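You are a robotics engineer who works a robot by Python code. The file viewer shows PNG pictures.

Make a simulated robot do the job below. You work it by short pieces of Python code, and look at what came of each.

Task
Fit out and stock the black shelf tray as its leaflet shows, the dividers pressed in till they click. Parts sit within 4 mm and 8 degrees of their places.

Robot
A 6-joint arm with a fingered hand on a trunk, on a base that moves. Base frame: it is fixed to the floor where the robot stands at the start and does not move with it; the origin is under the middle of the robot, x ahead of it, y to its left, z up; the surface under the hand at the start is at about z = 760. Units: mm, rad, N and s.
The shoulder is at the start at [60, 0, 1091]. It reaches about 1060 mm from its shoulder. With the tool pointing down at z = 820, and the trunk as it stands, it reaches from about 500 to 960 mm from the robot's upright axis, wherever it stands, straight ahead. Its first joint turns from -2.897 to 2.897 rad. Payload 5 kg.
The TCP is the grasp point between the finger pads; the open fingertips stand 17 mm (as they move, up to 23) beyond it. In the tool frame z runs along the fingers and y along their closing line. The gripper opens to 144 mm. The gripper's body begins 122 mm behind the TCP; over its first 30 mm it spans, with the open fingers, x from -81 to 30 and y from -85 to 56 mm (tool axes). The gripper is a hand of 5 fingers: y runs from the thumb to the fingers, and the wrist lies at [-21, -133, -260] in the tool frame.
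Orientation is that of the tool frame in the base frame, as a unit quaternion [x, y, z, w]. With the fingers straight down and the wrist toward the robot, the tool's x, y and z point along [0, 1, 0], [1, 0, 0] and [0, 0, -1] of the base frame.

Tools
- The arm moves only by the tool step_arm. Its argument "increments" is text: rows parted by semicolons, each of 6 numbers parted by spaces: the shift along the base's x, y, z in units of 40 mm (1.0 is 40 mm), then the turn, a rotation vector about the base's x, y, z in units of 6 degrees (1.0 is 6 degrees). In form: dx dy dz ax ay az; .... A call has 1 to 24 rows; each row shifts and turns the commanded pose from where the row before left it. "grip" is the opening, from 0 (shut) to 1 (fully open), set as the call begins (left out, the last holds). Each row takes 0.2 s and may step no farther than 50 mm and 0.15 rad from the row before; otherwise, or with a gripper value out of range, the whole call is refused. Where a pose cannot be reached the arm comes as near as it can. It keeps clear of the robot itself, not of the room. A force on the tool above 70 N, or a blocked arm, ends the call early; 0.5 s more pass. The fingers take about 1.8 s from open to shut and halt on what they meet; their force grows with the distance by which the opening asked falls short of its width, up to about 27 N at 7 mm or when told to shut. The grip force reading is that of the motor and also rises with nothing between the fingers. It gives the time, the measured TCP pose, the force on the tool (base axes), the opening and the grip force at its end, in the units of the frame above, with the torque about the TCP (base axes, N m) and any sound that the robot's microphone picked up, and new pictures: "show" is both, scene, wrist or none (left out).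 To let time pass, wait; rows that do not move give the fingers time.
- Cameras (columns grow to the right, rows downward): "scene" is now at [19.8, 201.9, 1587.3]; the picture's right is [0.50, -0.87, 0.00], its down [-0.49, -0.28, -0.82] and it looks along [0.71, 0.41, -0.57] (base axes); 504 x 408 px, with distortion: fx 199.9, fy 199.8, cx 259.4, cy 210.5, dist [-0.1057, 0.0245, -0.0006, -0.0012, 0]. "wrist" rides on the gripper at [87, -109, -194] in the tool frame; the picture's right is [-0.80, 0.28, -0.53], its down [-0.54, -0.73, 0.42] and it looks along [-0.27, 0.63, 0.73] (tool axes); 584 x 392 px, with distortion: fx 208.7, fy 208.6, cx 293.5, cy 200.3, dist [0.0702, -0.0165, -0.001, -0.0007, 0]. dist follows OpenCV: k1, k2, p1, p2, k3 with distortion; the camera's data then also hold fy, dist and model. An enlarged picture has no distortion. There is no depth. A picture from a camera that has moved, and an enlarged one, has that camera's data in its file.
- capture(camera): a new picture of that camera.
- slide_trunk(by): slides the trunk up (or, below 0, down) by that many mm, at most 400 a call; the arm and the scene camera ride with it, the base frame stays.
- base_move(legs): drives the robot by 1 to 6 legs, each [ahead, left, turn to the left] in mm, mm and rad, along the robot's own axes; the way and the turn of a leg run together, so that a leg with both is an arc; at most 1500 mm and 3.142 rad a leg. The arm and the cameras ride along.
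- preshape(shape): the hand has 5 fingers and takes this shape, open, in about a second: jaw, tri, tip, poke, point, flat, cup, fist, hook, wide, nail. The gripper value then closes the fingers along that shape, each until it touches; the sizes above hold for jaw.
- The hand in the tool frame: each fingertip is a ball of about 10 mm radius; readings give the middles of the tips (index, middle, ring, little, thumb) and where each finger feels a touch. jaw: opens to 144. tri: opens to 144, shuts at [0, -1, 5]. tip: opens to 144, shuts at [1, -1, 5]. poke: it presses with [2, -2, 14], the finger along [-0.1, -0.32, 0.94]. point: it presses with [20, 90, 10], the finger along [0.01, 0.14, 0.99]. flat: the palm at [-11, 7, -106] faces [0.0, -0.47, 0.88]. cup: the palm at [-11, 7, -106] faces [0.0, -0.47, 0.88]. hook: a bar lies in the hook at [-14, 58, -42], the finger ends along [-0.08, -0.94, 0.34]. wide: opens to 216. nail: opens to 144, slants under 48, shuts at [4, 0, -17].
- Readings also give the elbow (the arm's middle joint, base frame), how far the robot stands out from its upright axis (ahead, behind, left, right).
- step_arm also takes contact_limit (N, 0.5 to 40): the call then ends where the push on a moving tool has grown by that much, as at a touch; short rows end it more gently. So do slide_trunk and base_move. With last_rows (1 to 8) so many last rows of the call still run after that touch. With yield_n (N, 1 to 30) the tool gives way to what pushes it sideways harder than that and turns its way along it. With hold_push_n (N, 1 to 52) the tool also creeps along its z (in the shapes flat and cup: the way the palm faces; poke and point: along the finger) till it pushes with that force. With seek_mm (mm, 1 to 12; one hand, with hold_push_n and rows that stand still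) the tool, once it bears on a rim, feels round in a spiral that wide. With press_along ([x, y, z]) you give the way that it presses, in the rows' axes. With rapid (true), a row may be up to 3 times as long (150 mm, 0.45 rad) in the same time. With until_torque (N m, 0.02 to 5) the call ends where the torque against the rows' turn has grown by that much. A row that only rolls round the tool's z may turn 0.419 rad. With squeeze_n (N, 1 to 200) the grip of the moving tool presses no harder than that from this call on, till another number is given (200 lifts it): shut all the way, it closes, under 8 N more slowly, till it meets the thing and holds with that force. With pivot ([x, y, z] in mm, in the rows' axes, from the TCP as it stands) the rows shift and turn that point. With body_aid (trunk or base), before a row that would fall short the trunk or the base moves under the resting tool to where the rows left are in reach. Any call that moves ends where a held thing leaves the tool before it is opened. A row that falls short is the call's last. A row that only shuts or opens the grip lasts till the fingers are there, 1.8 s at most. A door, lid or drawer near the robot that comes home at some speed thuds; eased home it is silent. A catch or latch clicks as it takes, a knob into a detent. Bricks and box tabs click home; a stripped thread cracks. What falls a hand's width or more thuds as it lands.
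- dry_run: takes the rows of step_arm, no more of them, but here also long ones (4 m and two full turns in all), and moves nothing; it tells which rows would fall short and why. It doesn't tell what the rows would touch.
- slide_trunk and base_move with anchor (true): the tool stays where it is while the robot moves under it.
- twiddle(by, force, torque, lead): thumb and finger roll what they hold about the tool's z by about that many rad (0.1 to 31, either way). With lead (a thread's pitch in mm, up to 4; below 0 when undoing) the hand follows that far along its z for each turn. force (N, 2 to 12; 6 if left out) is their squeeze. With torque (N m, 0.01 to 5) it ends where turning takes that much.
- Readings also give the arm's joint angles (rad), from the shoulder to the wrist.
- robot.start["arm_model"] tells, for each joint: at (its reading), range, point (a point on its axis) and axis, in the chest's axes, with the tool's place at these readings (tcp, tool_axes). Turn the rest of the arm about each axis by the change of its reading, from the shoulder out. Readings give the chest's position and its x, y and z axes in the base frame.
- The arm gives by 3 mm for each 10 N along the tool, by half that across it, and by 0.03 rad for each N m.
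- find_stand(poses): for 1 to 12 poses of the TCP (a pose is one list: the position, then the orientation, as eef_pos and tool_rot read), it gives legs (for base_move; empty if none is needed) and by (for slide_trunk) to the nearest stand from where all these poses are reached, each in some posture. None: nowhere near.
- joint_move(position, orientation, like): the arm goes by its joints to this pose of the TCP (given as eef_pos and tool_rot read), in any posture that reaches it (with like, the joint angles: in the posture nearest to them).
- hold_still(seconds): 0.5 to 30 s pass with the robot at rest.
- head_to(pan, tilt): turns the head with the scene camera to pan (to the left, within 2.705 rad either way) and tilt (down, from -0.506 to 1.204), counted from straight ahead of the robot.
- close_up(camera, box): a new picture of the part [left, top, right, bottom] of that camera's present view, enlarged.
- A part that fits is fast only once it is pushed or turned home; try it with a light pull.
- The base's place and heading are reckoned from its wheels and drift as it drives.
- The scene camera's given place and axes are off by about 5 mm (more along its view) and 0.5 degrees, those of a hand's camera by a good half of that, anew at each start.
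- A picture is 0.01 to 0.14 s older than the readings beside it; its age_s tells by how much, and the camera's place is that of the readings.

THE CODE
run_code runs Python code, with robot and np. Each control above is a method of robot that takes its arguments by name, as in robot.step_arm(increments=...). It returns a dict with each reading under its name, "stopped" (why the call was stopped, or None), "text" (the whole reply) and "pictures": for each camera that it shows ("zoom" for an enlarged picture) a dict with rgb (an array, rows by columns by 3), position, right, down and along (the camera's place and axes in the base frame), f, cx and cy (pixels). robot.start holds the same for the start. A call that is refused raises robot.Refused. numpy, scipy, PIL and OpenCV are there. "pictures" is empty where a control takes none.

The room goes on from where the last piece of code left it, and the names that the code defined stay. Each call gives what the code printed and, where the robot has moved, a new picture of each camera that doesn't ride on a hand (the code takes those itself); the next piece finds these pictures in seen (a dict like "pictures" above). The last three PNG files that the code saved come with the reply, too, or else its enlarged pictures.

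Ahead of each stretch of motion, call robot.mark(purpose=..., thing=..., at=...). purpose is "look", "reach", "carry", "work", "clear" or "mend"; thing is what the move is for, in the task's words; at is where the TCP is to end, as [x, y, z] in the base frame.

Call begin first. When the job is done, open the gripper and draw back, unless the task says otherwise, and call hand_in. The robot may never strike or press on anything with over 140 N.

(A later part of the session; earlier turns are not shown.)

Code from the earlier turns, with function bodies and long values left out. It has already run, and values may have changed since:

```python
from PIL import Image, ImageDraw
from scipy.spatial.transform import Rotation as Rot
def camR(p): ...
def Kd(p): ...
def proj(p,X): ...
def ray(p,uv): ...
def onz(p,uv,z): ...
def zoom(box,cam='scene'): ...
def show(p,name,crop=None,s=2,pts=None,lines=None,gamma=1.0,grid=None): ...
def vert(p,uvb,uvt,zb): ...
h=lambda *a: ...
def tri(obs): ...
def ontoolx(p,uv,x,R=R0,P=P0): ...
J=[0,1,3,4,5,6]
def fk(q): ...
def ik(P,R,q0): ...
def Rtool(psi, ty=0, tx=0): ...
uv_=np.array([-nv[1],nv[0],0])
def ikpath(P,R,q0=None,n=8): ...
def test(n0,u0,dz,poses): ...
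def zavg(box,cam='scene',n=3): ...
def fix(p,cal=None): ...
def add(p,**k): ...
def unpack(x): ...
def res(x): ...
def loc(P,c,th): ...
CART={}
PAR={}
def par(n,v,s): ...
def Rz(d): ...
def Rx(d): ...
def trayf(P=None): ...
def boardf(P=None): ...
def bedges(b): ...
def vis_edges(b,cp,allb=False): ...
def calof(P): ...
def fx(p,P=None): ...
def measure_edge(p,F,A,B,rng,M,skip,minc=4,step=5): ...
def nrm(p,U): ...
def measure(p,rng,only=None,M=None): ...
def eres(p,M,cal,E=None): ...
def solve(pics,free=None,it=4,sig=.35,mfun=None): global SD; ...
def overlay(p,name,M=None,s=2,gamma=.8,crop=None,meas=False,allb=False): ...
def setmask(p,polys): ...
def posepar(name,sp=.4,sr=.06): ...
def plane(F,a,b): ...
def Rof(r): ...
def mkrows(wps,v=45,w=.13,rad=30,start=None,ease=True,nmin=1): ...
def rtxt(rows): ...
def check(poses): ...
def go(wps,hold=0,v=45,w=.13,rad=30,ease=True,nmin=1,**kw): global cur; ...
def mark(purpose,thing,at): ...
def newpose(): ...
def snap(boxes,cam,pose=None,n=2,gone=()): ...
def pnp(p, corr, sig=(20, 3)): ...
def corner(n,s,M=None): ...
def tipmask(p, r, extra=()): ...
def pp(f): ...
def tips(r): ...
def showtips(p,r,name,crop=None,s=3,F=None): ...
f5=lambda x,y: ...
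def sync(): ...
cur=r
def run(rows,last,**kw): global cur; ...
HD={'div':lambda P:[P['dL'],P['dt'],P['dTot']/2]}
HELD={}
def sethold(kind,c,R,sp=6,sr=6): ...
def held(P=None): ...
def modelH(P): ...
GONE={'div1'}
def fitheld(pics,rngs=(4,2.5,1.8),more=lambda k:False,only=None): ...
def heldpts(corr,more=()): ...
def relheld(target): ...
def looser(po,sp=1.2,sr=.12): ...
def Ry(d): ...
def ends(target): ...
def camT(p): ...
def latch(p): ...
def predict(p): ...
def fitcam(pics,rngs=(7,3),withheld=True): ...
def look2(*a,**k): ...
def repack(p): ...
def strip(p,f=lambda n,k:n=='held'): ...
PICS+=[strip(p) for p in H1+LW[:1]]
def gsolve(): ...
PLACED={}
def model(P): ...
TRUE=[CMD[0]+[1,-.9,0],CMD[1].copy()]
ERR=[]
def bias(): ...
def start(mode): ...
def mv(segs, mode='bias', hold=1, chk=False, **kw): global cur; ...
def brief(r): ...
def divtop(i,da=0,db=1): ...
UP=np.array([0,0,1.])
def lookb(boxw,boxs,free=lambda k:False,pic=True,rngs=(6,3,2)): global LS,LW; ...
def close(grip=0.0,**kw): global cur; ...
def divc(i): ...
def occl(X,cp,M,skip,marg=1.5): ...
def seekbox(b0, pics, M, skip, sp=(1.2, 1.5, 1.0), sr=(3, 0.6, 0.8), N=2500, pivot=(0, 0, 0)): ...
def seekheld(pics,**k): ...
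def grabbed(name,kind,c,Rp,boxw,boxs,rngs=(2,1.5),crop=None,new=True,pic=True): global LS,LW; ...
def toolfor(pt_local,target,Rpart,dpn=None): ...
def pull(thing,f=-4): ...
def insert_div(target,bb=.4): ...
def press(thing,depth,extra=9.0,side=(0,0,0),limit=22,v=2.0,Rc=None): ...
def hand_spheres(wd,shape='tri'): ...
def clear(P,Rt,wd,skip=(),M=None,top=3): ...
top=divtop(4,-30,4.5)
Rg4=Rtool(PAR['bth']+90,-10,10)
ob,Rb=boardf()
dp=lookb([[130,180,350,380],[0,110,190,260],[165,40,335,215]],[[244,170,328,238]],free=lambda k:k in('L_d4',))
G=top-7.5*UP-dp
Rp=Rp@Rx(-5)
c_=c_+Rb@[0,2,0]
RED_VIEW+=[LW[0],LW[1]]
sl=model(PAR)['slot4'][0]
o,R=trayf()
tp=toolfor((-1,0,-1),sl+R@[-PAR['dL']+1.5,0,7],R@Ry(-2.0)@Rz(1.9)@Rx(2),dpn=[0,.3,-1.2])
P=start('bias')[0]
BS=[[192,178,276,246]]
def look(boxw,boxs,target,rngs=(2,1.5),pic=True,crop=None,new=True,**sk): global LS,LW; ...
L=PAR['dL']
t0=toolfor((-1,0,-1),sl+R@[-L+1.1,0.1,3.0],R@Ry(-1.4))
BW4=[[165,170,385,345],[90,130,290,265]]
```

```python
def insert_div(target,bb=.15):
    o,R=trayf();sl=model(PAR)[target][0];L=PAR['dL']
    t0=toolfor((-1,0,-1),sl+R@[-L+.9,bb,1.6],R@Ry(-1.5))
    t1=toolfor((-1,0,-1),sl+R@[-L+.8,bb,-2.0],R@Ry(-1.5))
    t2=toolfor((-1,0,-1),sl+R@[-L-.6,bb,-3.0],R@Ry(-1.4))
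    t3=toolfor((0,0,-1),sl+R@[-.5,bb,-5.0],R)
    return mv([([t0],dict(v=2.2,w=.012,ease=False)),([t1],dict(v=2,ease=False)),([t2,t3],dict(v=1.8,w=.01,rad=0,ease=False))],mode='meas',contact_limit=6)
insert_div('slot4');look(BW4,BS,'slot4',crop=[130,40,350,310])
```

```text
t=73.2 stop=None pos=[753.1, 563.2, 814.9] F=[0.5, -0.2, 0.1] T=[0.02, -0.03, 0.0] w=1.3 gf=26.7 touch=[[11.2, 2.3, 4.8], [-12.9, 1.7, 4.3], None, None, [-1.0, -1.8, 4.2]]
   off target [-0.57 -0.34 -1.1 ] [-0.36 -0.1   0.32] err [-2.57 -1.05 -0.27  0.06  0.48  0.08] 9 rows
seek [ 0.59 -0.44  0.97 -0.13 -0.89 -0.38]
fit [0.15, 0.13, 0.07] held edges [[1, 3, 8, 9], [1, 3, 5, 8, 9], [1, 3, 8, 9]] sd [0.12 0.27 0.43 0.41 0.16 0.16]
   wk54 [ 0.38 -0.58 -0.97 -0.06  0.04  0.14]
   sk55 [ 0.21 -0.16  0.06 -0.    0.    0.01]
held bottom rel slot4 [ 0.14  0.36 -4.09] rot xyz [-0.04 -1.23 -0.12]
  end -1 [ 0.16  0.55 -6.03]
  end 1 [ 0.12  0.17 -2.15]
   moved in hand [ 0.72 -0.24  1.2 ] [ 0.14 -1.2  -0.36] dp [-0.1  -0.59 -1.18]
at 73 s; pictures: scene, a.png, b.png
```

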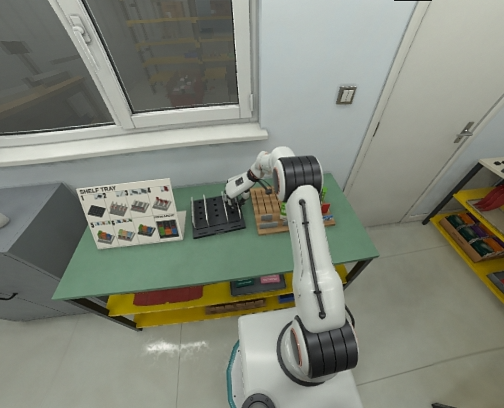

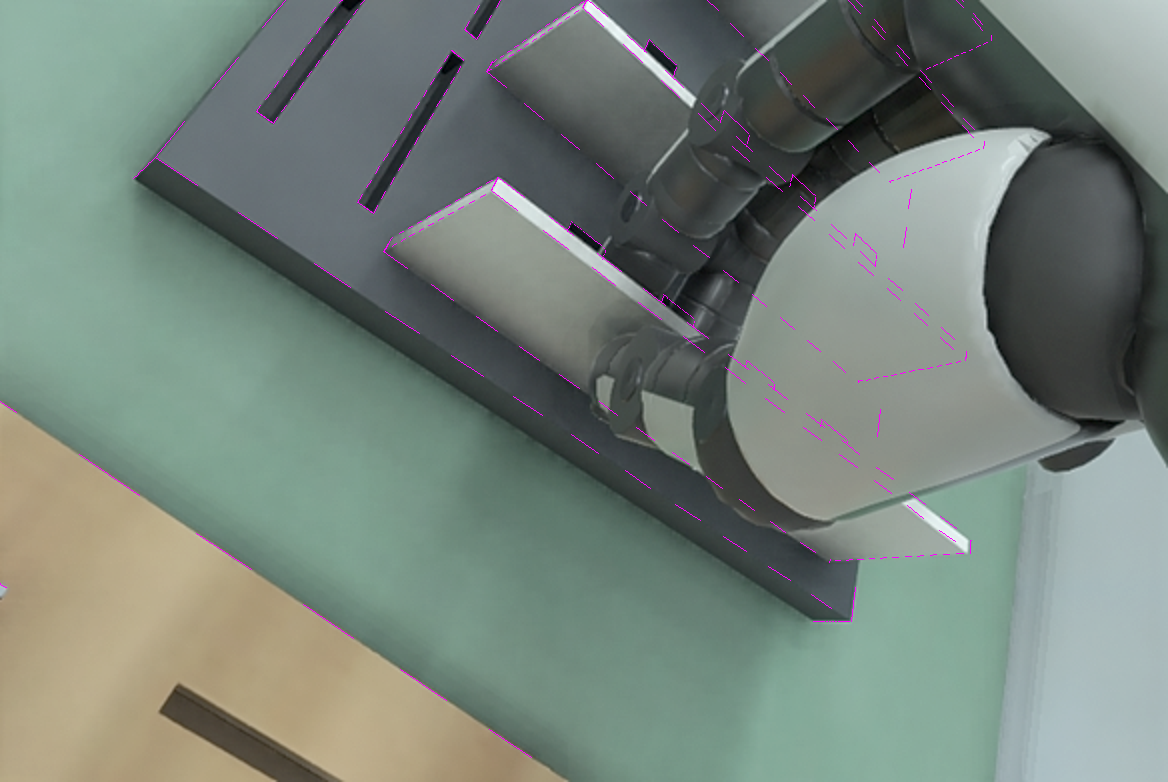

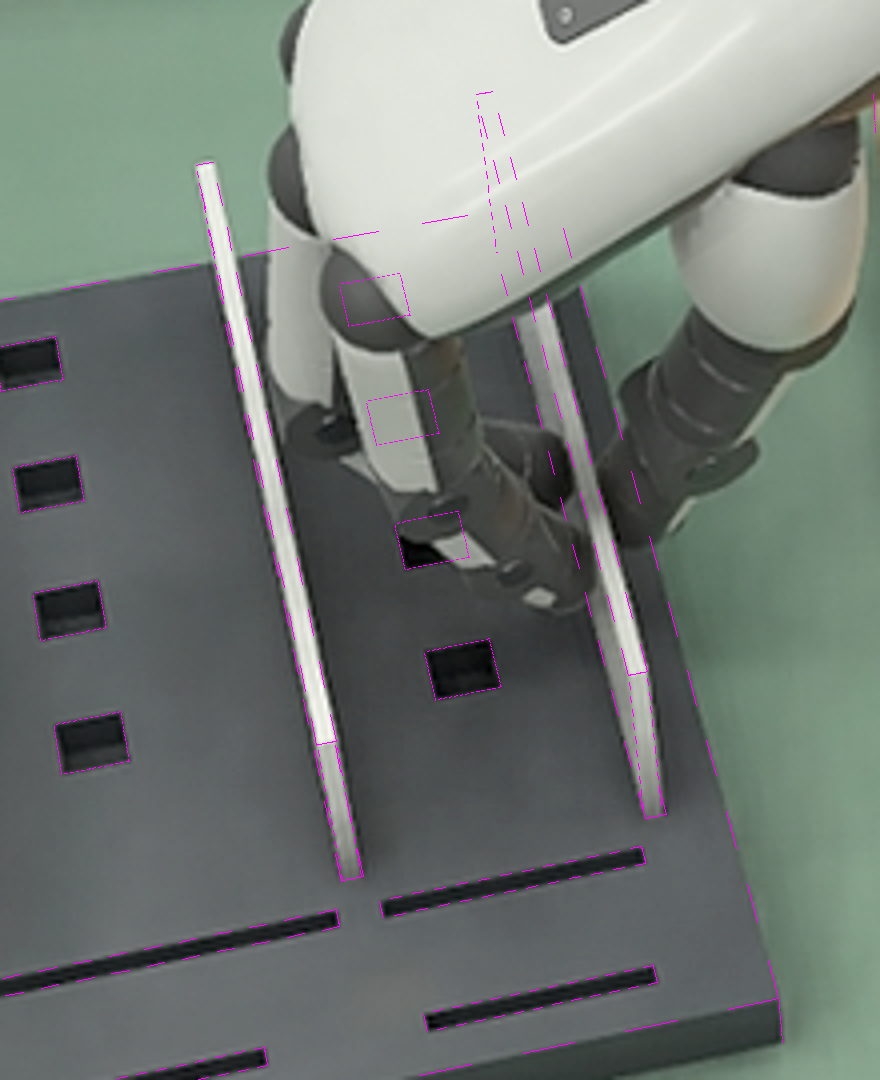

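```python
r=press('fourth divider',4.5,side=R@[.7,0,0],Rc=R@Ry(.3)@R.T)
if r.get('heard'): pull('fourth divider',-4.5)
look(BW4,BS,'slot4',pic=False)
```

```text
t=75.1 stop=None pos=[754.2, 564.4, 810.1] F=[-4.2, -3.8, 15.1] T=[-0.06, 0.05, 0.03] w=2.0 gf=26.7 touch=[[10.6, 2.4, 5.6], [-12.7, 2.0, 4.1], None, None, [-1.0, -2.2, 4.5]] heard=snap
   off target [0.46 0.93 8.7 ] [ 0.27  0.22 -0.19] err [-2.11 -0.12  8.43  0.34  0.7  -0.11] 8 rows
t=76.5 stop=None pos=[754.7, 564.8, 811.1] F=[-3.4, -0.5, -5.0] T=[0.06, 0.06, 0.0] w=1.4 gf=27.3 mean force=[-1.64, -0.9, -4.62] touch=[[10.0, 2.0, 5.1], [-12.3, 1.6, 4.0], None, None, [-0.5, -1.7, 4.2]]
   off target [  0.5    0.4  -10.01] [-0.14  0.09  0.11] err [-1.61  0.28 -1.58  0.19  0.79 -0.01] 6 rows
seek [ 0.07  0.33 -0.01  1.01  0.13 -0.03]
fit [0.14, 0.12, 0.07] held edges [[1, 3, 5, 8, 9], [1, 3, 5, 8, 9], [1, 3, 8, 9]] sd [0.12 0.26 0.42 0.4  0.16 0.16]
   sk57 [ 0.2  -0.2   0.08 -0.    0.    0.01]
   wk56 [-0.51 -0.48 -1.27 -0.    0.01  0.06]
held bottom rel slot4 [ 0.47  0.57 -8.85] rot xyz [ 0.6  -0.37 -0.07]
  end -1 [ 0.47  0.67 -9.44]
  end 1 [ 0.47  0.46 -8.27]
   moved in hand [-0.14  0.07 -0.16] [0.5  0.23 0.  ] dp [-0.71 -0.42 -1.3 ]
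at 77 s; pictures: scene, z.png
```

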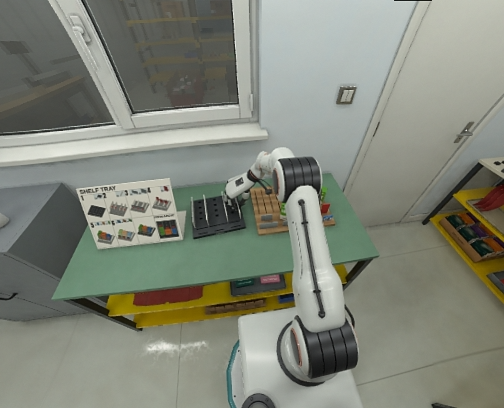

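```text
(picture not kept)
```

```python
PLACED['D4']=('slot4',[0,0,22.55],[PAR['dL'],2,22.55],'plate')
M=model(PAR);ob,Rb=boardf();o,R=trayf();bt=PAR['bth'];tt=PAR['tth']
def topof(n): b=model(PAR)[n];return b[0]+b[2][2]*UP
for n in CART: print(n,Rb.T@(M[n][0]-ob),round(PAR[n+'t']-bt,1))
for ty in(0,20):
    print('lean',Rtool(bt,ty)[:,2]@uv_)
    for n in('plL','plS2','plS','red1','red2','red3'): print(n,'thick',clear(topof(n)-7*UP,Rtool(bt,ty),14,skip=(n,'board'),top=2))
for n in('red1','red2','red3'): print(n,'width',clear(topof(n)-6*UP,Rtool(bt+90,-15),52,skip=(n,'board'),top=3))
print('lime1',clear(topof('lime1')-14*UP,Rtool(PAR['lime1t']+90,-8),70,skip=('lime1',)))
park=ob+Rb@[55,137,105-14]
seq=[(topof('lime1')+30*UP,Rtool(PAR['lime1t']+90,-8)),(topof('lime1')-14*UP,Rtool(PAR['lime1t']+90,-8)),(park,Rtool(bt+75,-8)),(park+50*UP,None)]
for ty in(-12,-20):
    s2=seq+[(park+55*UP+Rb@[-70,0,0],Rtool(bt+25,ty)),(topof('plS2')+60*UP,Rtool(bt,ty)),(topof('plS2')-7*UP,None),(M['pslot1'][0]+60*UP,Rtool(tt,ty)),(topof('plL')-7*UP,Rtool(bt,ty)),(M['pslot2'][0]+60*UP,Rtool(tt,ty)),(topof('plS')-7*UP,Rtool(bt,ty))]
    st_=start('bias');q=np.array(cur['joint angles']);cp=np.array(cur['chest position']);CA=np.array(cur['chest axes']).T;print('ty',ty)
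    for wp in s2:
        _,ps=mkrows([wp],start=st_,v=30,w=.1);st_=list(ps[-1]);qs=[]
        for P_,R_ in ps: q,e=ik(CA.T@(P_-cp),CA.T@R_,q);qs.append(q[J])
        print(q[J],round(e,1),'min|q6|',round(abs(np.array(qs)[:,4]).min(),2))
```

```text
lime1 [-84.28  44.9   52.35] -32.5
soy1 [-27.38 -24.26  52.35] -0.1
lime2 [ 36.46 -79.21  52.35] -28.7
soy2 [ 109.17 -148.7    52.35] 30.0
cr1 [50.75 -0.75 59.42] -71.0
cr2 [140.62 -14.3   59.42] -0.9
lime3 [  -5.46 -157.96   52.35] -41.1
lean 0.0
plL thick [(2.4, 'plS2', [-13.0, 41.0, -18.0]), (14.2, 'lime1', [-58.0, 28.0, -78.0])]
plS2 thick [(5.4, 'lime1', [-54.0, 5.0, -72.0]), (8.2, 'plL', [1.0, -30.0, -15.0])]
plS thick [(-24.8, 'lime1', [-12.0, 47.0, -25.0]), (21.9, 'red1', [-35.0, 40.0, -68.0])]
red1 thick [(-20.4, 'soy1', [-12.0, 53.0, -32.0]), (14.4, 'lime1', [12.0, 17.0, 6.0])]
red2 thick [(13.5, 'soy1', [15.0, 42.0, -32.0]), (24.5, 'lime3', [-12.0, 59.0, -40.0])]
red3 thick [(-11.7, 'lime3', [-12.0, 59.0, -40.0]), (26.1, 'tag3', [0.0, -18.0, 5.0])]
lean 0.34201780047779895
plL thick [(-4.8, 'lime1', [-60.0, 30.0, -104.0]), (-1.6, 'plS2', [-13.0, 41.0, -18.0])]
plS2 thick [(-14.8, 'lime1', [-54.0, 1.0, -76.0]), (7.6, 'plL', [1.0, -34.0, -22.0])]
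plS thick [(-23.2, 'lime1', [15.0, 42.0, -49.0]), (4.7, 'red1', [-35.0, 40.0, -68.0])]
red1 thick [(-18.9, 'soy1', [-12.0, 53.0, -32.0]), (13.3, 'lime1', [12.0, 17.0, 6.0])]
red2 thick [(12.2, 'lime3', [-35.0, 40.0, -68.0]), (22.0, 'soy1', [14.0, 29.0, -9.0])]
red3 thick [(-1.9, 'lime3', [-12.0, 59.0, -40.0]), (26.3, 'tag3', [0.0, -18.0, 5.0])]
red1 width [(-24.3, 'lime1', [-12.0, 61.0, -25.0]), (-3.1, 'red2', [0.0, -42.0, -8.0]), (20.9, 'soy1', [-13.0, 36.0, 6.0])]
red2 width [(-3.0, 'red3', [0.0, -42.0, -8.0]), (-0.7, 'red1', [-13.0, 48.0, -6.0]), (18.1, 'soy1', [-13.0, 36.0, 6.0])]
red3 width [(-0.5, 'red2', [-13.0, 48.0, -6.0]), (31.5, 'tag2', [12.0, 36.0, 6.0]), (33.6, 'tag3', [12.0, 36.0, 6.0])]
lime1 [(14.8, 'red1', [0.0, -46.0, 5.0]), (43.7, 'plS', [0.0, -46.0, 5.0]), (44.5, 'plS2', [12.0, 45.0, 6.0])]
ty -12
[ 0.37  0.47  1.76  0.6   0.99 -2.26] 0.0 min|q6| 0.99
[ 0.37  0.55  1.78  0.69  0.92 -2.34] 0.0 min|q6| 0.92
[ 0.18  0.93  1.1   0.41  1.24 -2.25] 0.0 min|q6| 0.94
[ 0.18  0.88  1.07  0.35  1.32 -2.21] 0.0 min|q6| 1.26
[ 0.05  0.42  1.82  0.45  0.32 -1.11] 0.0 min|q6| 0.32
[-0.09  0.35  2.07 -1.3   0.27  1.1 ] 0.0 min|q6| 0.16
[-0.09  0.49  2.07 -1.93  0.27  1.75] 0.0 min|q6| 0.25
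[-0.67  0.66  1.68 -1.21  0.65  1.16] 0.0 min|q6| 0.28
[-0.1   0.4   2.23 -2.18  0.3   1.99] 0.0 min|q6| 0.3
[-0.54  0.57  1.82 -1.29  0.52  1.22] 0.0 min|q6| 0.31
[ 0.15  0.41  2.22 -2.76  0.21  2.42] 0.0 min|q6| 0.21
ty -20
[ 0.37  0.47  1.76  0.6   0.99 -2.26] 0.0 min|q6| 0.99
[ 0.37  0.55  1.78  0.69  0.92 -2.34] 0.0 min|q6| 0.92
[ 0.18  0.93  1.1   0.41  1.24 -2.25] 0.0 min|q6| 0.94
[ 0.18  0.88  1.07  0.35  1.32 -2.21] 0.0 min|q6| 1.26
[-0.01  0.39  1.88 -0.03  0.17 -0.6 ] 0.0 min|q6| 0.17
[-0.17  0.37  2.06 -1.49  0.44  1.17] 0.0 min|q6| 0.15
[-0.17  0.52  2.06 -1.85  0.44  1.56] 0.0 min|q6| 0.44
[-0.72  0.71  1.6  -1.27  0.83  1.07] 0.0 min|q6| 0.46
[-0.19  0.43  2.21 -2.    0.47  1.72] 0.0 min|q6| 0.47
[-0.6   0.62  1.77 -1.36  0.7   1.15] 0.0 min|q6| 0.48
[ 0.06  0.42  2.23 -2.35  0.36  1.93] 0.0 min|q6| 0.36
at 77 s; pictures: none, as the robot has not moved
```

```python
Rc1=Rtool(PAR['lime1t']+90,-8);top=topof('lime1');P,Rt=start('bias');pre=top+26*UP
mark('clear','fourth divider',P+35*UP)
wps=[(P+40*UP,None),(np.r_[(P*.7+pre*.3)[:2],898],None),(pre+14*UP,Rc1),(pre,Rc1)]
rows,poses=mkrows(wps,start=[P,Rt],v=12,w=.04,rad=18)
print(min(clear(p_,r_,72,skip=('D4',))[0] for p_,r_ in poses[2:]))
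mv([([(P+.5*UP,None)],dict(v=2,ease=False)),([(P+26*UP,None)],dict(v=14,ease=False))],grip=0.12,hold=0)
mark('reach','lime carton that blocks a front plate and a backstop',top-14*UP)
r=mv([(wps[1:],dict(v=40,rad=18))],grip=0.5,chk=True)
print(r['fingertips'])
dp=lookb([[130,150,360,380],[0,110,190,260],[165,40,335,215]],[[244,170,328,238]])
```

```text
(16.6, 'lime1', [12.0, 46.0, 6.0])
t=79.9 stop=None pos=[755.3, 564.4, 839.5] F=[0.2, -0.4, 0.1] T=[-0.01, -0.03, -0.04] w=19.3 gf=0.0
   off target [-0.12  0.74  1.07] [ 0.17 -0.01  0.21] err [-1.01 -0.12  0.82  0.33  0.7   0.  ] 3 rows
ik err 0.0 min [ 0.02  0.47  1.29  0.39  0.98 -2.56] max [ 0.37  0.85  1.76  0.61  1.35 -2.26] step [0.05 0.07 0.1  0.05 0.08 0.07]
t=82.4 stop=None pos=[743.9, 311.5, 900.5] F=[1.4, 0.7, 0.4] T=[0.02, -0.01, 0.02] w=71.9 gf=0.0
   off target [ 0.85 -1.91 -0.66] [ 0.18 -0.01 -0.09] err [-0.05 -2.47 -0.67  0.76  0.44 -0.28] 10 rows
[[13.7, 45.8, 5.8], [-11.7, 46.1, 5.5], [-35.2, -10.9, -78.7], [-52.8, -13.1, -87.7], [-0.4, -47.5, 3.9]]
fit [0.18, 0.13, 0.12, 0.15] [-0.2   0.08  0.37 -0.06  0.04  0.1 ] dp [-0.46  0.11  0.19]
at 82 s; pictures: scene, a.png, b.png
```

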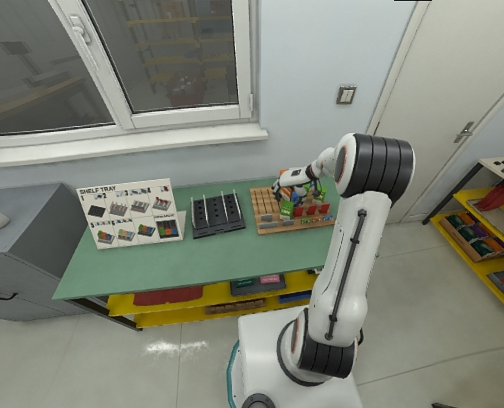

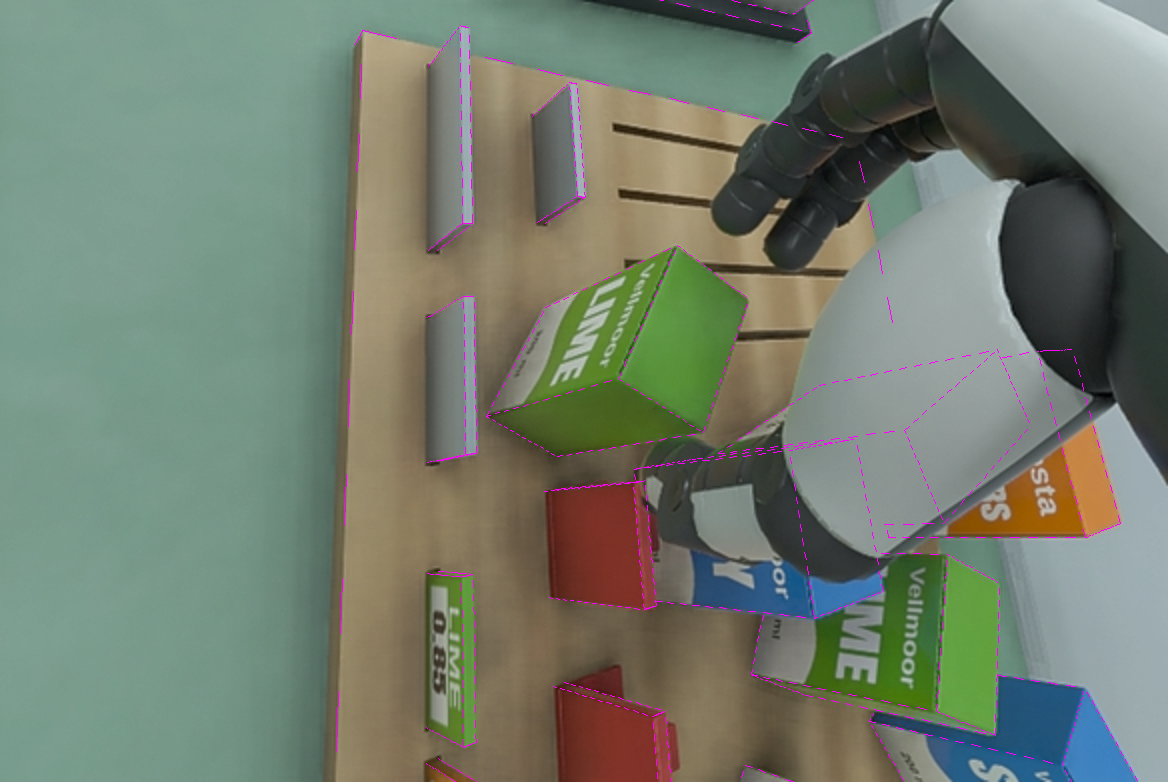

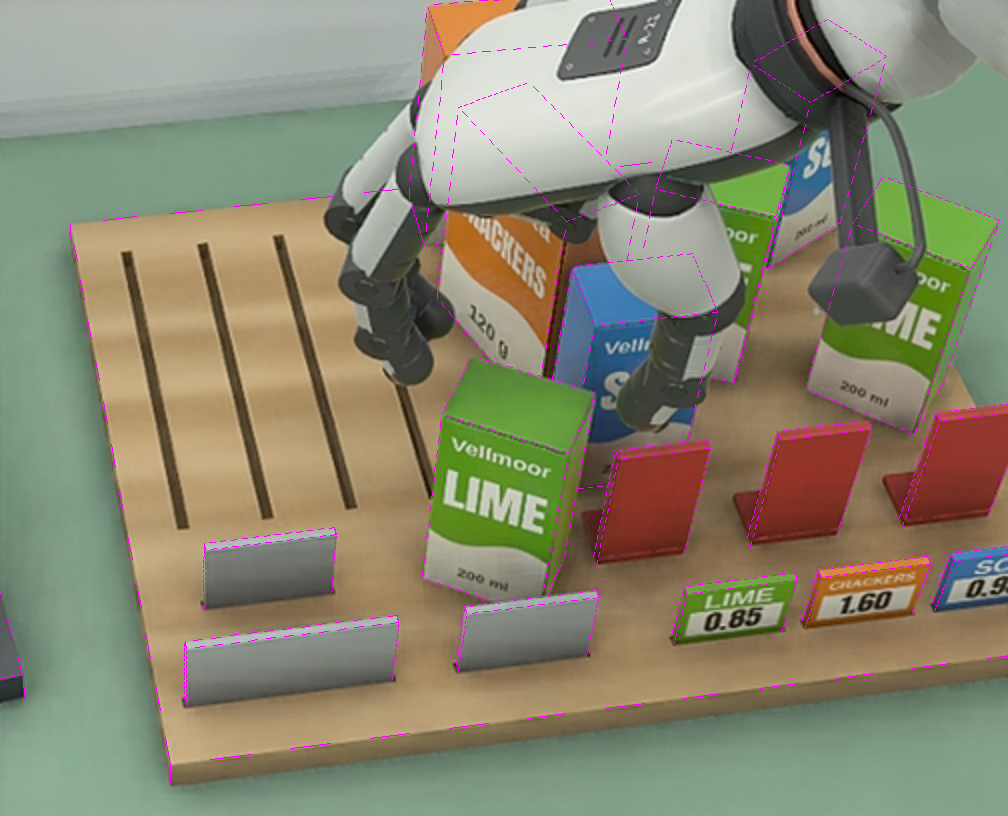

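```python
G=top-14*UP-dp+Rc1[:,1]*.8
mark('reach','lime carton',G)
mv([([(G,Rc1)],dict(v=16))],mode='meas',hold=0)
close(0.0,squeeze_n=12);print(cur['fingertips'])
HD['c']=lambda P:[P['cd'],P['cw'],P['cH']/2];HD['k']=lambda P:[P['kd'],P['kw'],P['kH']/2]
b=model(PAR)['lime1']
grabbed('lime1','c',b[0],b[1],[[130,150,360,380],[0,110,190,260]],[[244,170,328,238]])
```

```text
t=83.5 stop=None pos=[742.9, 314.6, 862.2] F=[0.2, 0.7, 0.0] T=[-0.01, 0.04, -0.02] w=71.9 gf=0.2
   off target [-0.82  0.53  1.23] [ 0.07  0.   -0.1 ] err [-0.87 -1.94  0.56  0.83  0.44 -0.38] 4 rows
t=85.0 stop=None pos=[743.0, 314.5, 862.2] F=[0.1, -0.6, 0.6] T=[-0.01, -0.02, -0.03] w=49.9 gf=12.0 mean force=[0.19, 0.08, 0.22] touch=[[12.0, 25.3, 6.3], [-11.7, 24.8, 5.0], None, None, [0.1, -29.3, 4.2]]
[[12.1, 32.5, 5.8], [-12.5, 34.6, 4.7], [-34.5, -9.6, -81.4], [-50.5, -10.6, -90.1], [0.1, -38.1, 4.1]]
seek [-0.78 -0.59  0.32  0.02  0.75 -0.27]
fit [0.16, 0.16, 0.13] held edges [[4, 5, 8, 9, 10], [], [5, 7, 8, 9, 10]] sd [0.25 0.13 0.43 0.2  0.19 0.27]
   sk61 [ 0.06 -0.08  0.06 -0.01  0.    0.04]
   wk60 [ 0.72  0.1  -0.25 -0.03  0.09  0.07]
held moved [-0.74 -0.62  0.67] [-0.17  0.41 -0.19] in tool [ 6.04 -1.98 37.73] dp [ 0.33  0.19 -0.52]
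at 85 s; pictures: scene, a.png, b.png
```

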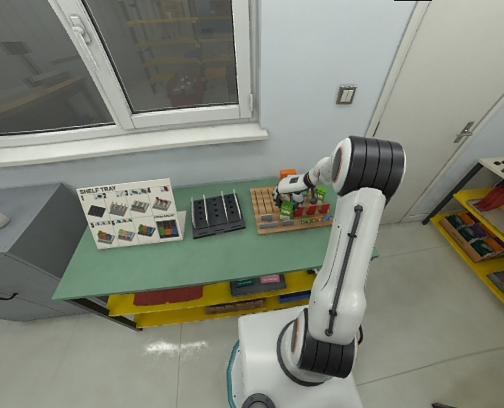

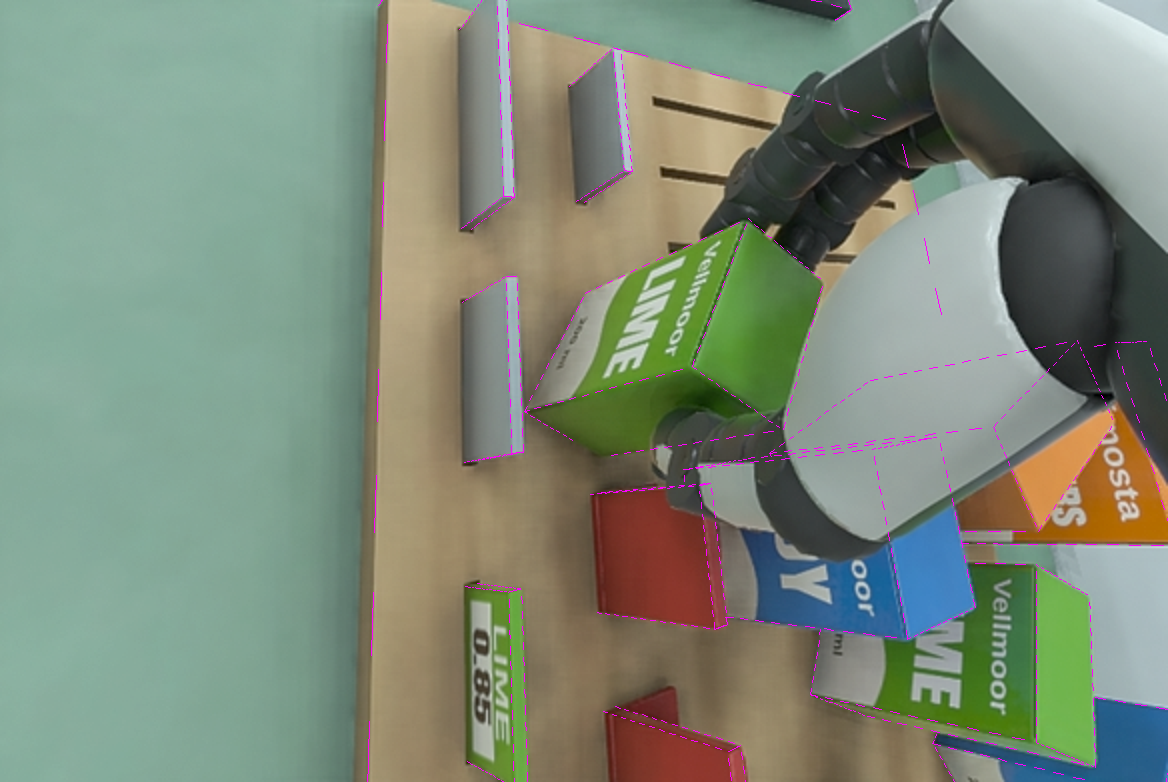

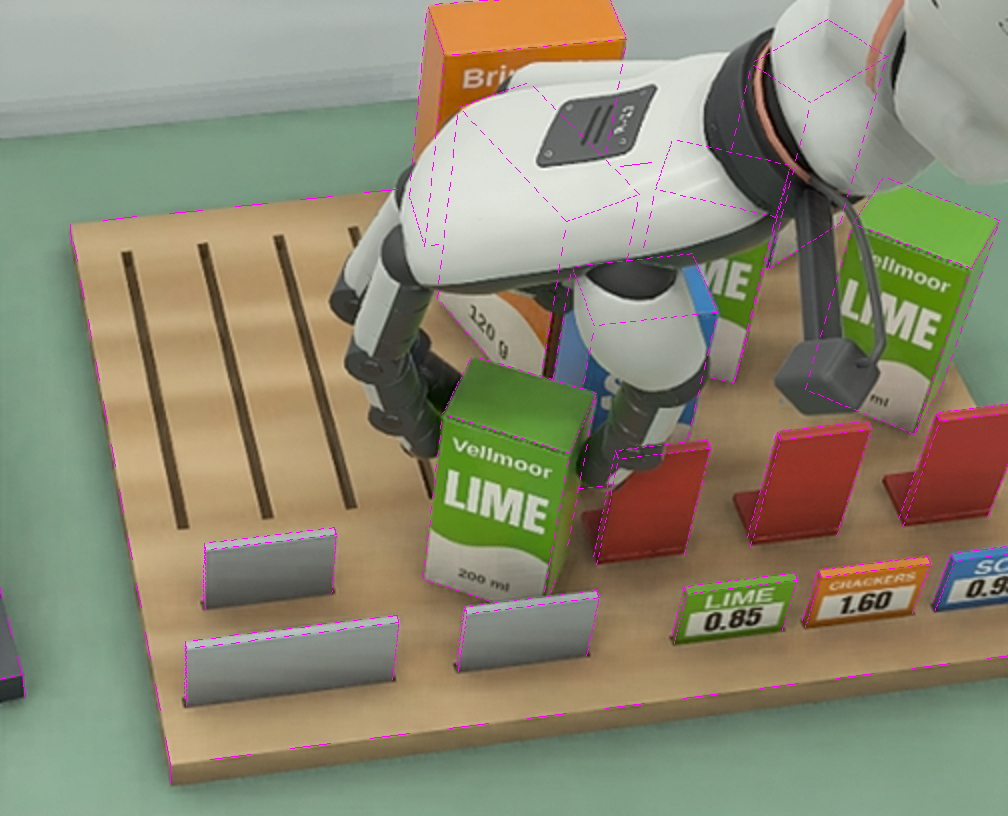

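```python
def box_clear(b,M=None,skip=(),top=2):
    M=model(PAR) if M is None else M;A,B=bedges(b);X=np.vstack([A+(B-A)*t for t in np.linspace(0,1,12)]);out=[]
    for n,c in M.items():
        if n in GONE or n in skip or c[3]=='hole': continue
        l=abs((X-c[0])@c[1])-c[2];d=(np.linalg.norm(np.maximum(l,0),axis=1)+np.minimum(l.max(1),0)).min()
        A2,B2=bedges(c);X2=np.vstack([A2+(B2-A2)*t for t in np.linspace(0,1,12)]);l=abs((X2-b[0])@b[1])-b[2];d=min(d,(np.linalg.norm(np.maximum(l,0),axis=1)+np.minimum(l.max(1),0)).min())
        out.append((round(float(d),1),n))
    return sorted(out)[:top]
def heldat(P,Rt):
    b=HELD['b'];Rc=Rt@HELD['Rt'].T;return (P+Rc@(b[0]-HELD['P']-HELD['dp']),Rc@b[1],b[2],'box')
def pathclear(wps,wd,holding=True,skip=(),rad=16,st=None):
    rows,poses=mkrows(wps,start=start('bias') if st is None else st,v=10,w=.04,rad=rad,ease=False);M=model(PAR)
    hc={};bc={}
    for p_,r_ in poses:
        for d,n,s_ in clear(p_,r_,wd,skip=skip,M=M,top=4): hc[n]=min(hc.get(n,1e9),d)
        if holding:
            for d,n in box_clear(heldat(p_,r_),M,skip=skip,top=4): bc[n]=min(bc.get(n,1e9),d)
    print('hand',sorted((d,n) for n,d in hc.items())[:4],'part',sorted((d,n) for n,d in bc.items())[:4])
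P,Rt=start('bias');ob,Rb=boardf()
park=ob+Rb@[50,137,0];tp=toolfor((0,0,-1),park,HELD['b'][1],dpn=[0,-.3,-.6]);Pm=start('meas')[0]
wps=[(P+26*UP,None),(tp[0]+26*UP,None),(tp[0]+7*UP,None)]
pathclear(wps,54)
mark('carry','lime carton to the free part of the board',tp[0])
mv([(wps,dict(v=30,rad=14))],chk=True,hold=2)
LW=snap([[130,150,360,380],[165,40,335,215]],'wrist',gone=GONE);LS=snap([[244,170,328,238]],'scene',gone=GONE);looser(LW[0]['pose'])
for p in LW+LS: tipmask(p,cur)
fitcam(LW+LS);predict(LW[0]);seekheld(LW+LS);fitheld(LW+LS,(2,1.5));latch(LW[0]);b=held()
print('bottom',Rb.T@(b[0]-b[1][:,2]*b[2][2]-ob),np.degrees(Rot.from_matrix(Rz(PAR['lime1t']).T@b[1]).as_rotvec()))
overlay(LW[0],'a',M=modelH(PAR));overlay(LS[0],'b',M=modelH(PAR))
```

```text
hand [(23.2, 'red1'), (32.8, 'soy1'), (54.2, 'plS'), (54.4, 'plS2')] part [(7.1, 'board'), (13.3, 'red1'), (17.5, 'plS'), (30.9, 'soy1')]
ik err 0.0 min [ 0.16  0.52  1.3   0.52  0.93 -2.29] max [ 0.36  0.8   1.76  0.64  0.95 -1.94] step [0.04 0.06 0.1  0.03 0.01 0.07]
t=87.4 stop=None pos=[845.7, 442.2, 870.2] F=[-0.4, 0.1, -2.7] T=[-0.01, 0.02, 0.02] w=48.1 gf=11.7 mean force=[0.34, 0.02, -2.35] touch=[[11.7, 25.2, 5.6], [-11.5, 24.7, 5.3], None, None, [-0.3, -29.3, 4.3]]
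   off target [-0.86 -0.19  1.58] [ 0.21 -0.26 -0.1 ] err [-1.83 -1.1   1.69  0.58  0.36 -0.28] 10 rows
seek [ 0.21  0.3  -0.51  0.46  0.01  0.15]
fit [0.15, 0.17, 0.17] held edges [[0, 4, 5, 8, 9, 10], [], [0, 4, 5, 7, 8, 9, 10]] sd [0.27 0.15 0.4  0.18 0.13 0.23]
   sk63 [ 0.07 -0.14  0.01 -0.03 -0.    0.06]
   wk62 [-0.22  0.42  0.48 -0.04 -0.05  0.03]
bottom [ 50.81 138.54   7.34] [ 0.08  0.13 -0.11]
at 87 s; pictures: scene, a.png, b.png
```

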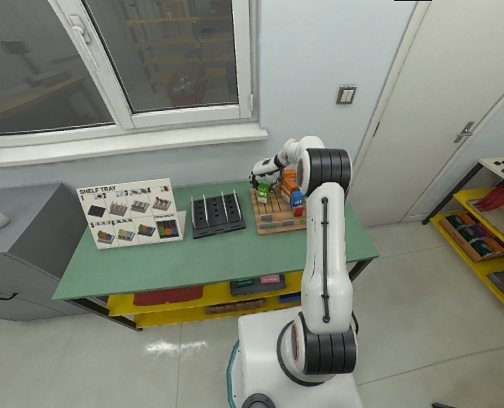

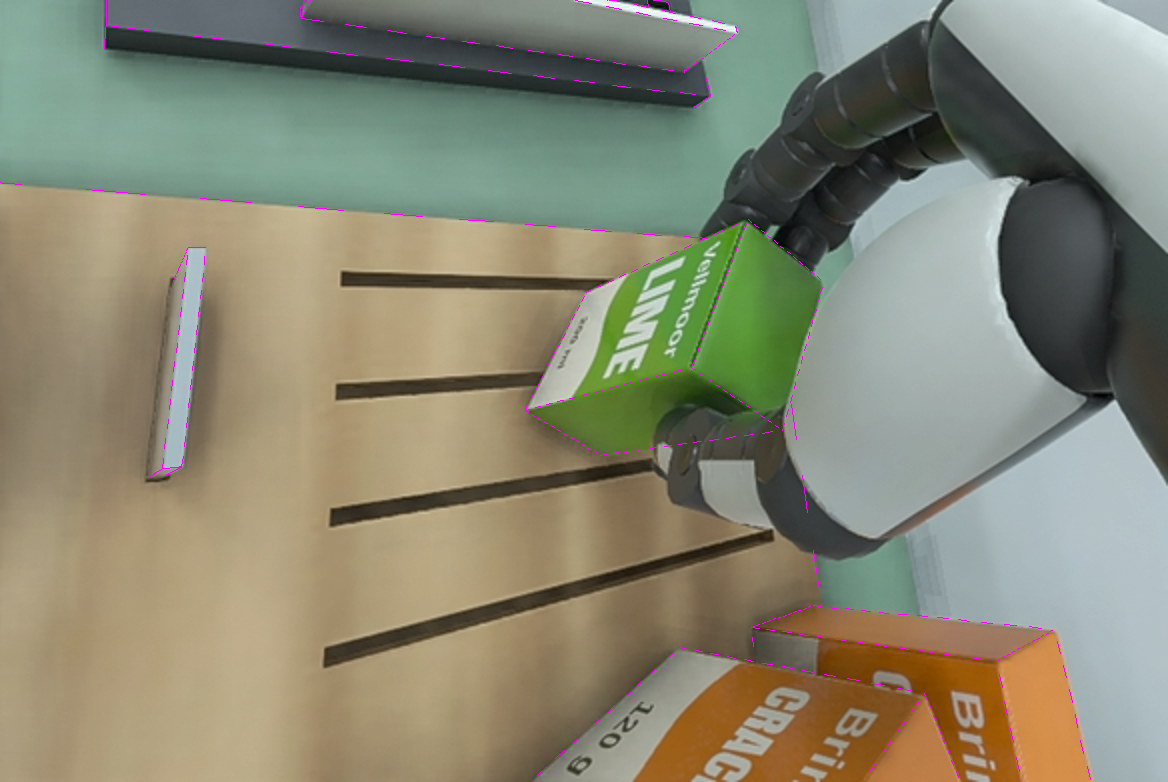

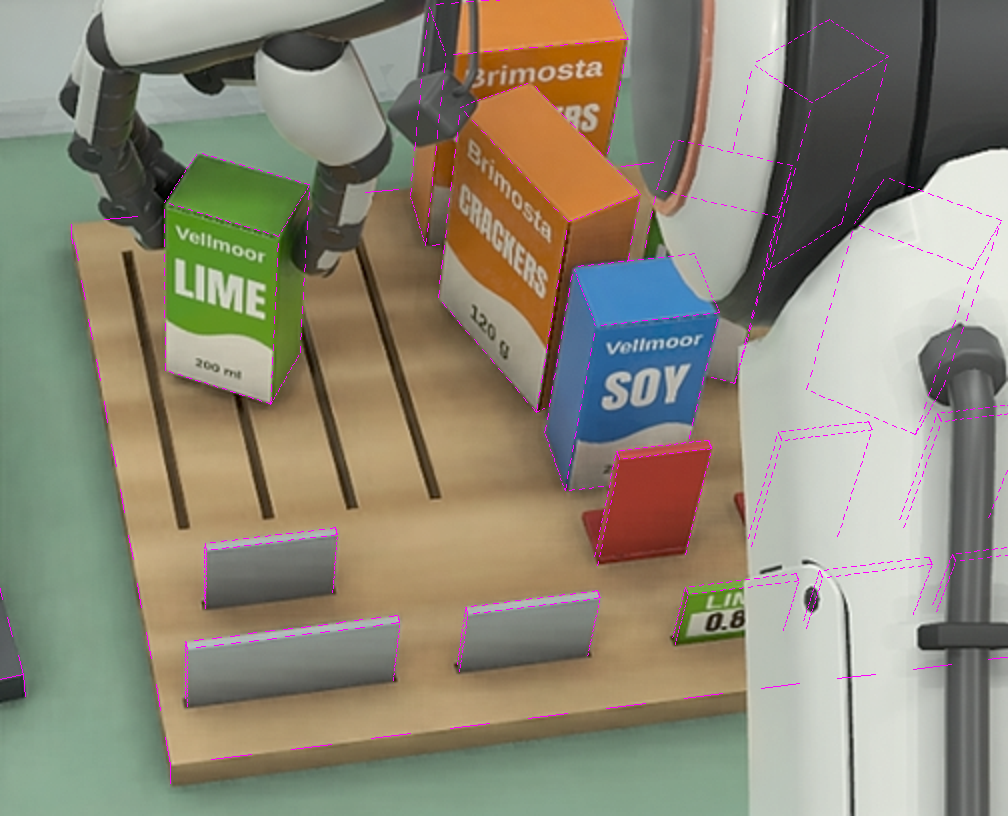

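```python
P,Rt=start('meas')
mv([([(P-8.4*UP,None)],dict(v=3,ease=False))],mode='meas',hold=2,contact_limit=5)
b=HELD['b'];PAR['lime1x'],PAR['lime1y']=b[0][:2];GONE.discard('lime1')
for p in PICS: strip(p,lambda n,k:n=='lime1')
P,Rt=start('bias')
mark('clear','lime carton',P+40*UP)
mv([([(P+.3*UP,None)],dict(v=2,ease=False,nmin=2)),([(P+38*UP,None)],dict(v=19,ease=False))],grip=0.5,hold=0,squeeze_n=200)
Rpl=Rtool(PAR['bth'],-5);top=topof('plS2');hi=top+(28+150)*UP
mark('reach','first short front plate',top-7*UP)
mv([([(hi,Rpl)],dict(v=40))],grip=0.10,chk=True,hold=0)
r=robot.slide_trunk(by=-150);cur=r;TRUE[0]=TRUE[0]-150*UP;print(r['text']);print('err',np.array(r['eef_pos'])-TRUE[0])
w=robot.capture(camera='wrist')['pictures']['wrist'];show(w,'a')
```

```text
t=88.6 stop=None pos=[847.5, 441.6, 862.6] F=[-0.2, -0.1, 1.7] T=[0.0, 0.03, -0.02] w=48.1 gf=11.8 mean force=[-0.34, 0.09, 0.36] touch=[[12.3, 25.0, 5.6], [-11.2, 24.8, 5.0], None, None, [-0.3, -29.1, 4.0]]
   off target [ 1.8 -0.6  0.8] [-0.12  0.02  0.11] err [-0.03 -1.7   2.49  0.46  0.38 -0.18] 5 rows
t=90.9 stop=None pos=[847.6, 442.3, 899.5] F=[0.3, -0.4, 0.2] T=[-0.01, 0.04, 0.02] w=72.1 gf=0.1
   off target [ 1.13 -0.02  0.94] [ 0.19 -0.21 -0.1 ] err [ 0.07 -1.    1.39  0.58  0.36 -0.28] 4 rows
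ik err 0.0 min [-0.02  0.15  1.37 -0.33  0.39 -1.85] max [0.15 0.71 1.98 0.57 0.9  0.06] step [0.03 0.1  0.13 0.26 0.12 0.39]
t=93.1 stop=None pos=[711.5, 409.6, 989.5] F=[-0.9, 0.7, 0.3] T=[0.01, 0.01, -0.02] w=14.1 gf=0.0
   off target [-1.36 -0.12  1.84] [ 0.21 -0.3  -0.17] err [-2.22 -1.11  2.43  0.87 -0.39 -0.38] 9 rows
time_s: 95.5
eef_pos: [710.1, 410.3, 841.1]
tool_rot: [0.596, 0.802, -0.026, 0.037]
force: [0.0, 0.2, -0.3]
ft_torque: [-0.01, -0.02, 0.04]
gripper_width: 14.1
grip_force: 0.0
shape: tri
fingertips: [[11.5, 17.5, 5.9], [-11.6, 17.3, 6.2], [-35.8, -10.0, -79.3], [-51.5, -12.6, -86.0], [0.0, -18.9, 4.1]]
joint angles: [-0.023, 0.136, 0.0, 1.995, -0.34, 0.426, 0.072]
elbow: [232.6, 259.9, 1284.6]
trunk travel left (down, up): [-350.0, 240.0]
robot x, y, heading: [91.7, 215.3, 0.291]
stands out: [724.0, 319.0, 319.0, 319.0]
chest position: [90.6, 216.6, 940.3]
chest axes: [[0.9584, 0.2855, -0.0009], [-0.2855, 0.9584, -0.0004], [0.0008, 0.0007, 1.0]]
head pan, tilt: [-0.15, 0.85]
err [-3.62 -0.41  4.03]
at 96 s; pictures: scene, a.png
```

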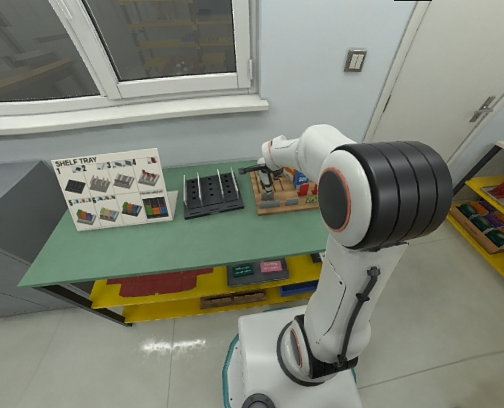

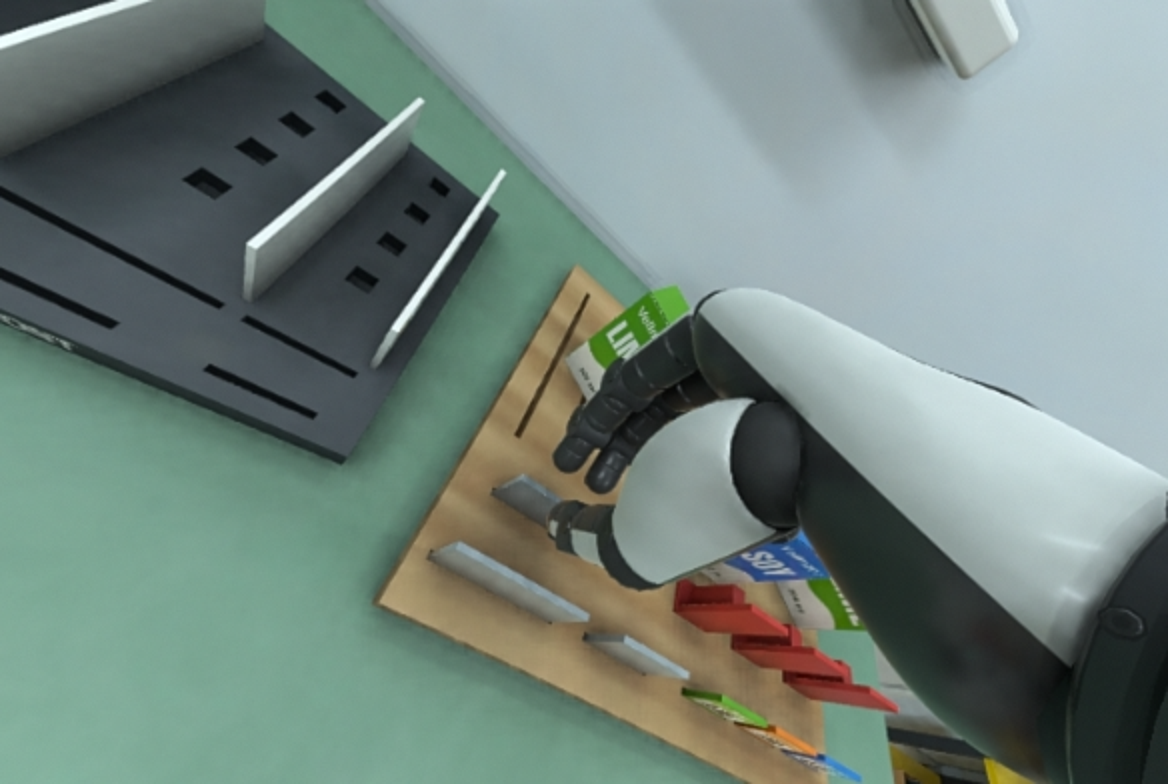

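```python
ERR[:]=[np.r_[np.array(cur['eef_pos'])-TRUE[0],np.degrees(Rot.from_matrix(Rof(cur)@TRUE[1].T).as_rotvec())]]
dp=lookb([[180,190,360,345],[60,40,260,240],[290,270,460,392]],[[244,152,328,220],[172,160,256,228]],free=lambda k:k in('lime1x','lime1y','lime1t'))
RED_VIEW+=[LW[2]]
for p in LW: p['sg']=1.5
NEWP=LW+LS
for p in NEWP: strip(p,lambda n,k:n in('D1','D2','D3','D4'))
PICS+=NEWP
print(gsolve())
pp(lambda k:k in('w0','w1','w2','w3','w4','w5','s0','s1','s2','s3','s4','s5','tx','ty','tz','tth','bn','bu','bth','dL','dH','sw','pw','pl1','pl2','pL1','pL2','pH','lime1x','lime1y','lime1t'))
for po in sorted({p['pose'] for p in PICS}): print(po,calof(PAR)['p_'+po])
overlay(LW[2],'c')
```

```text
fit [0.18, 0.13, 0.24, 0.14, 0.11] [-0.04  0.65 -0.62  0.12  0.07 -0.01] dp [-0.26  1.02 -0.92]
[0.08, 0.18, 0.2, 0.08, 0.1, 0.07, 0.11, 0.1, 0.09, 0.17, 0.1, 0.12, 0.06, 0.09, 0.17, 0.21, 0.11, 0.1, 0.22, 0.12, 0.12, 0.17, 0.11, 0.15, 0.13, 0.08]
s0=1.30(1.11), s1=-5.36(1.51), s2=-1.94(1.81), s3=-0.16(0.04), s4=-0.14(0.08), s5=-0.13(0.08), w0=-2.31(1.39), w1=1.08(0.80), w2=-1.97(1.64), w3=0.17(0.07), w4=0.02(0.06), w5=0.25(0.08), tx=719.90(0.68), ty=675.96(0.71), tz=773.15(2.30), tth=22.91(0.11), sw=4.70(0.05), pw=4.69(0.04), pl1=44.56(0.10), pl2=28.47(0.08), bn=885.94(0.80), bu=37.19(0.74), bth=16.76(0.11), dL=90.41(0.18), dH=45.09(0.15), pH=39.27(0.12), pL1=44.03(0.07), pL2=27.98(0.05), lime1x=846.19(0.77), lime1y=440.84(0.78), lime1t=-16.54(0.93)
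s0 [ 0.13 -0.05  0.12  0.03  0.   -0.01]
s1 [ 0.14 -0.03 -0.07  0.02 -0.   -0.02]
sk3 [-0.22  0.07  0.1  -0.01 -0.01  0.01]
sk65 [-0.01  0.04 -0.09 -0.03  0.01  0.02]
w0 [-0.57  0.1   0.96  0.03  0.04  0.01]
w1 [ 0.58 -0.34  0.11 -0.06  0.06  0.04]
wk19 [ 0.49  0.19 -0.02  0.04 -0.03  0.03]
wk2 [-0.22 -0.18  0.01  0.05  0.04  0.01]
wk4 [ 0.27 -1.04 -0.89  0.06 -0.11 -0.06]
wk64 [ 0.02  0.38 -0.5   0.1   0.06 -0.02]
wk7 [-0.75  0.58 -1.62  0.06 -0.02 -0.02]
at 96 s; pictures: a.png, b.png, c.png
```

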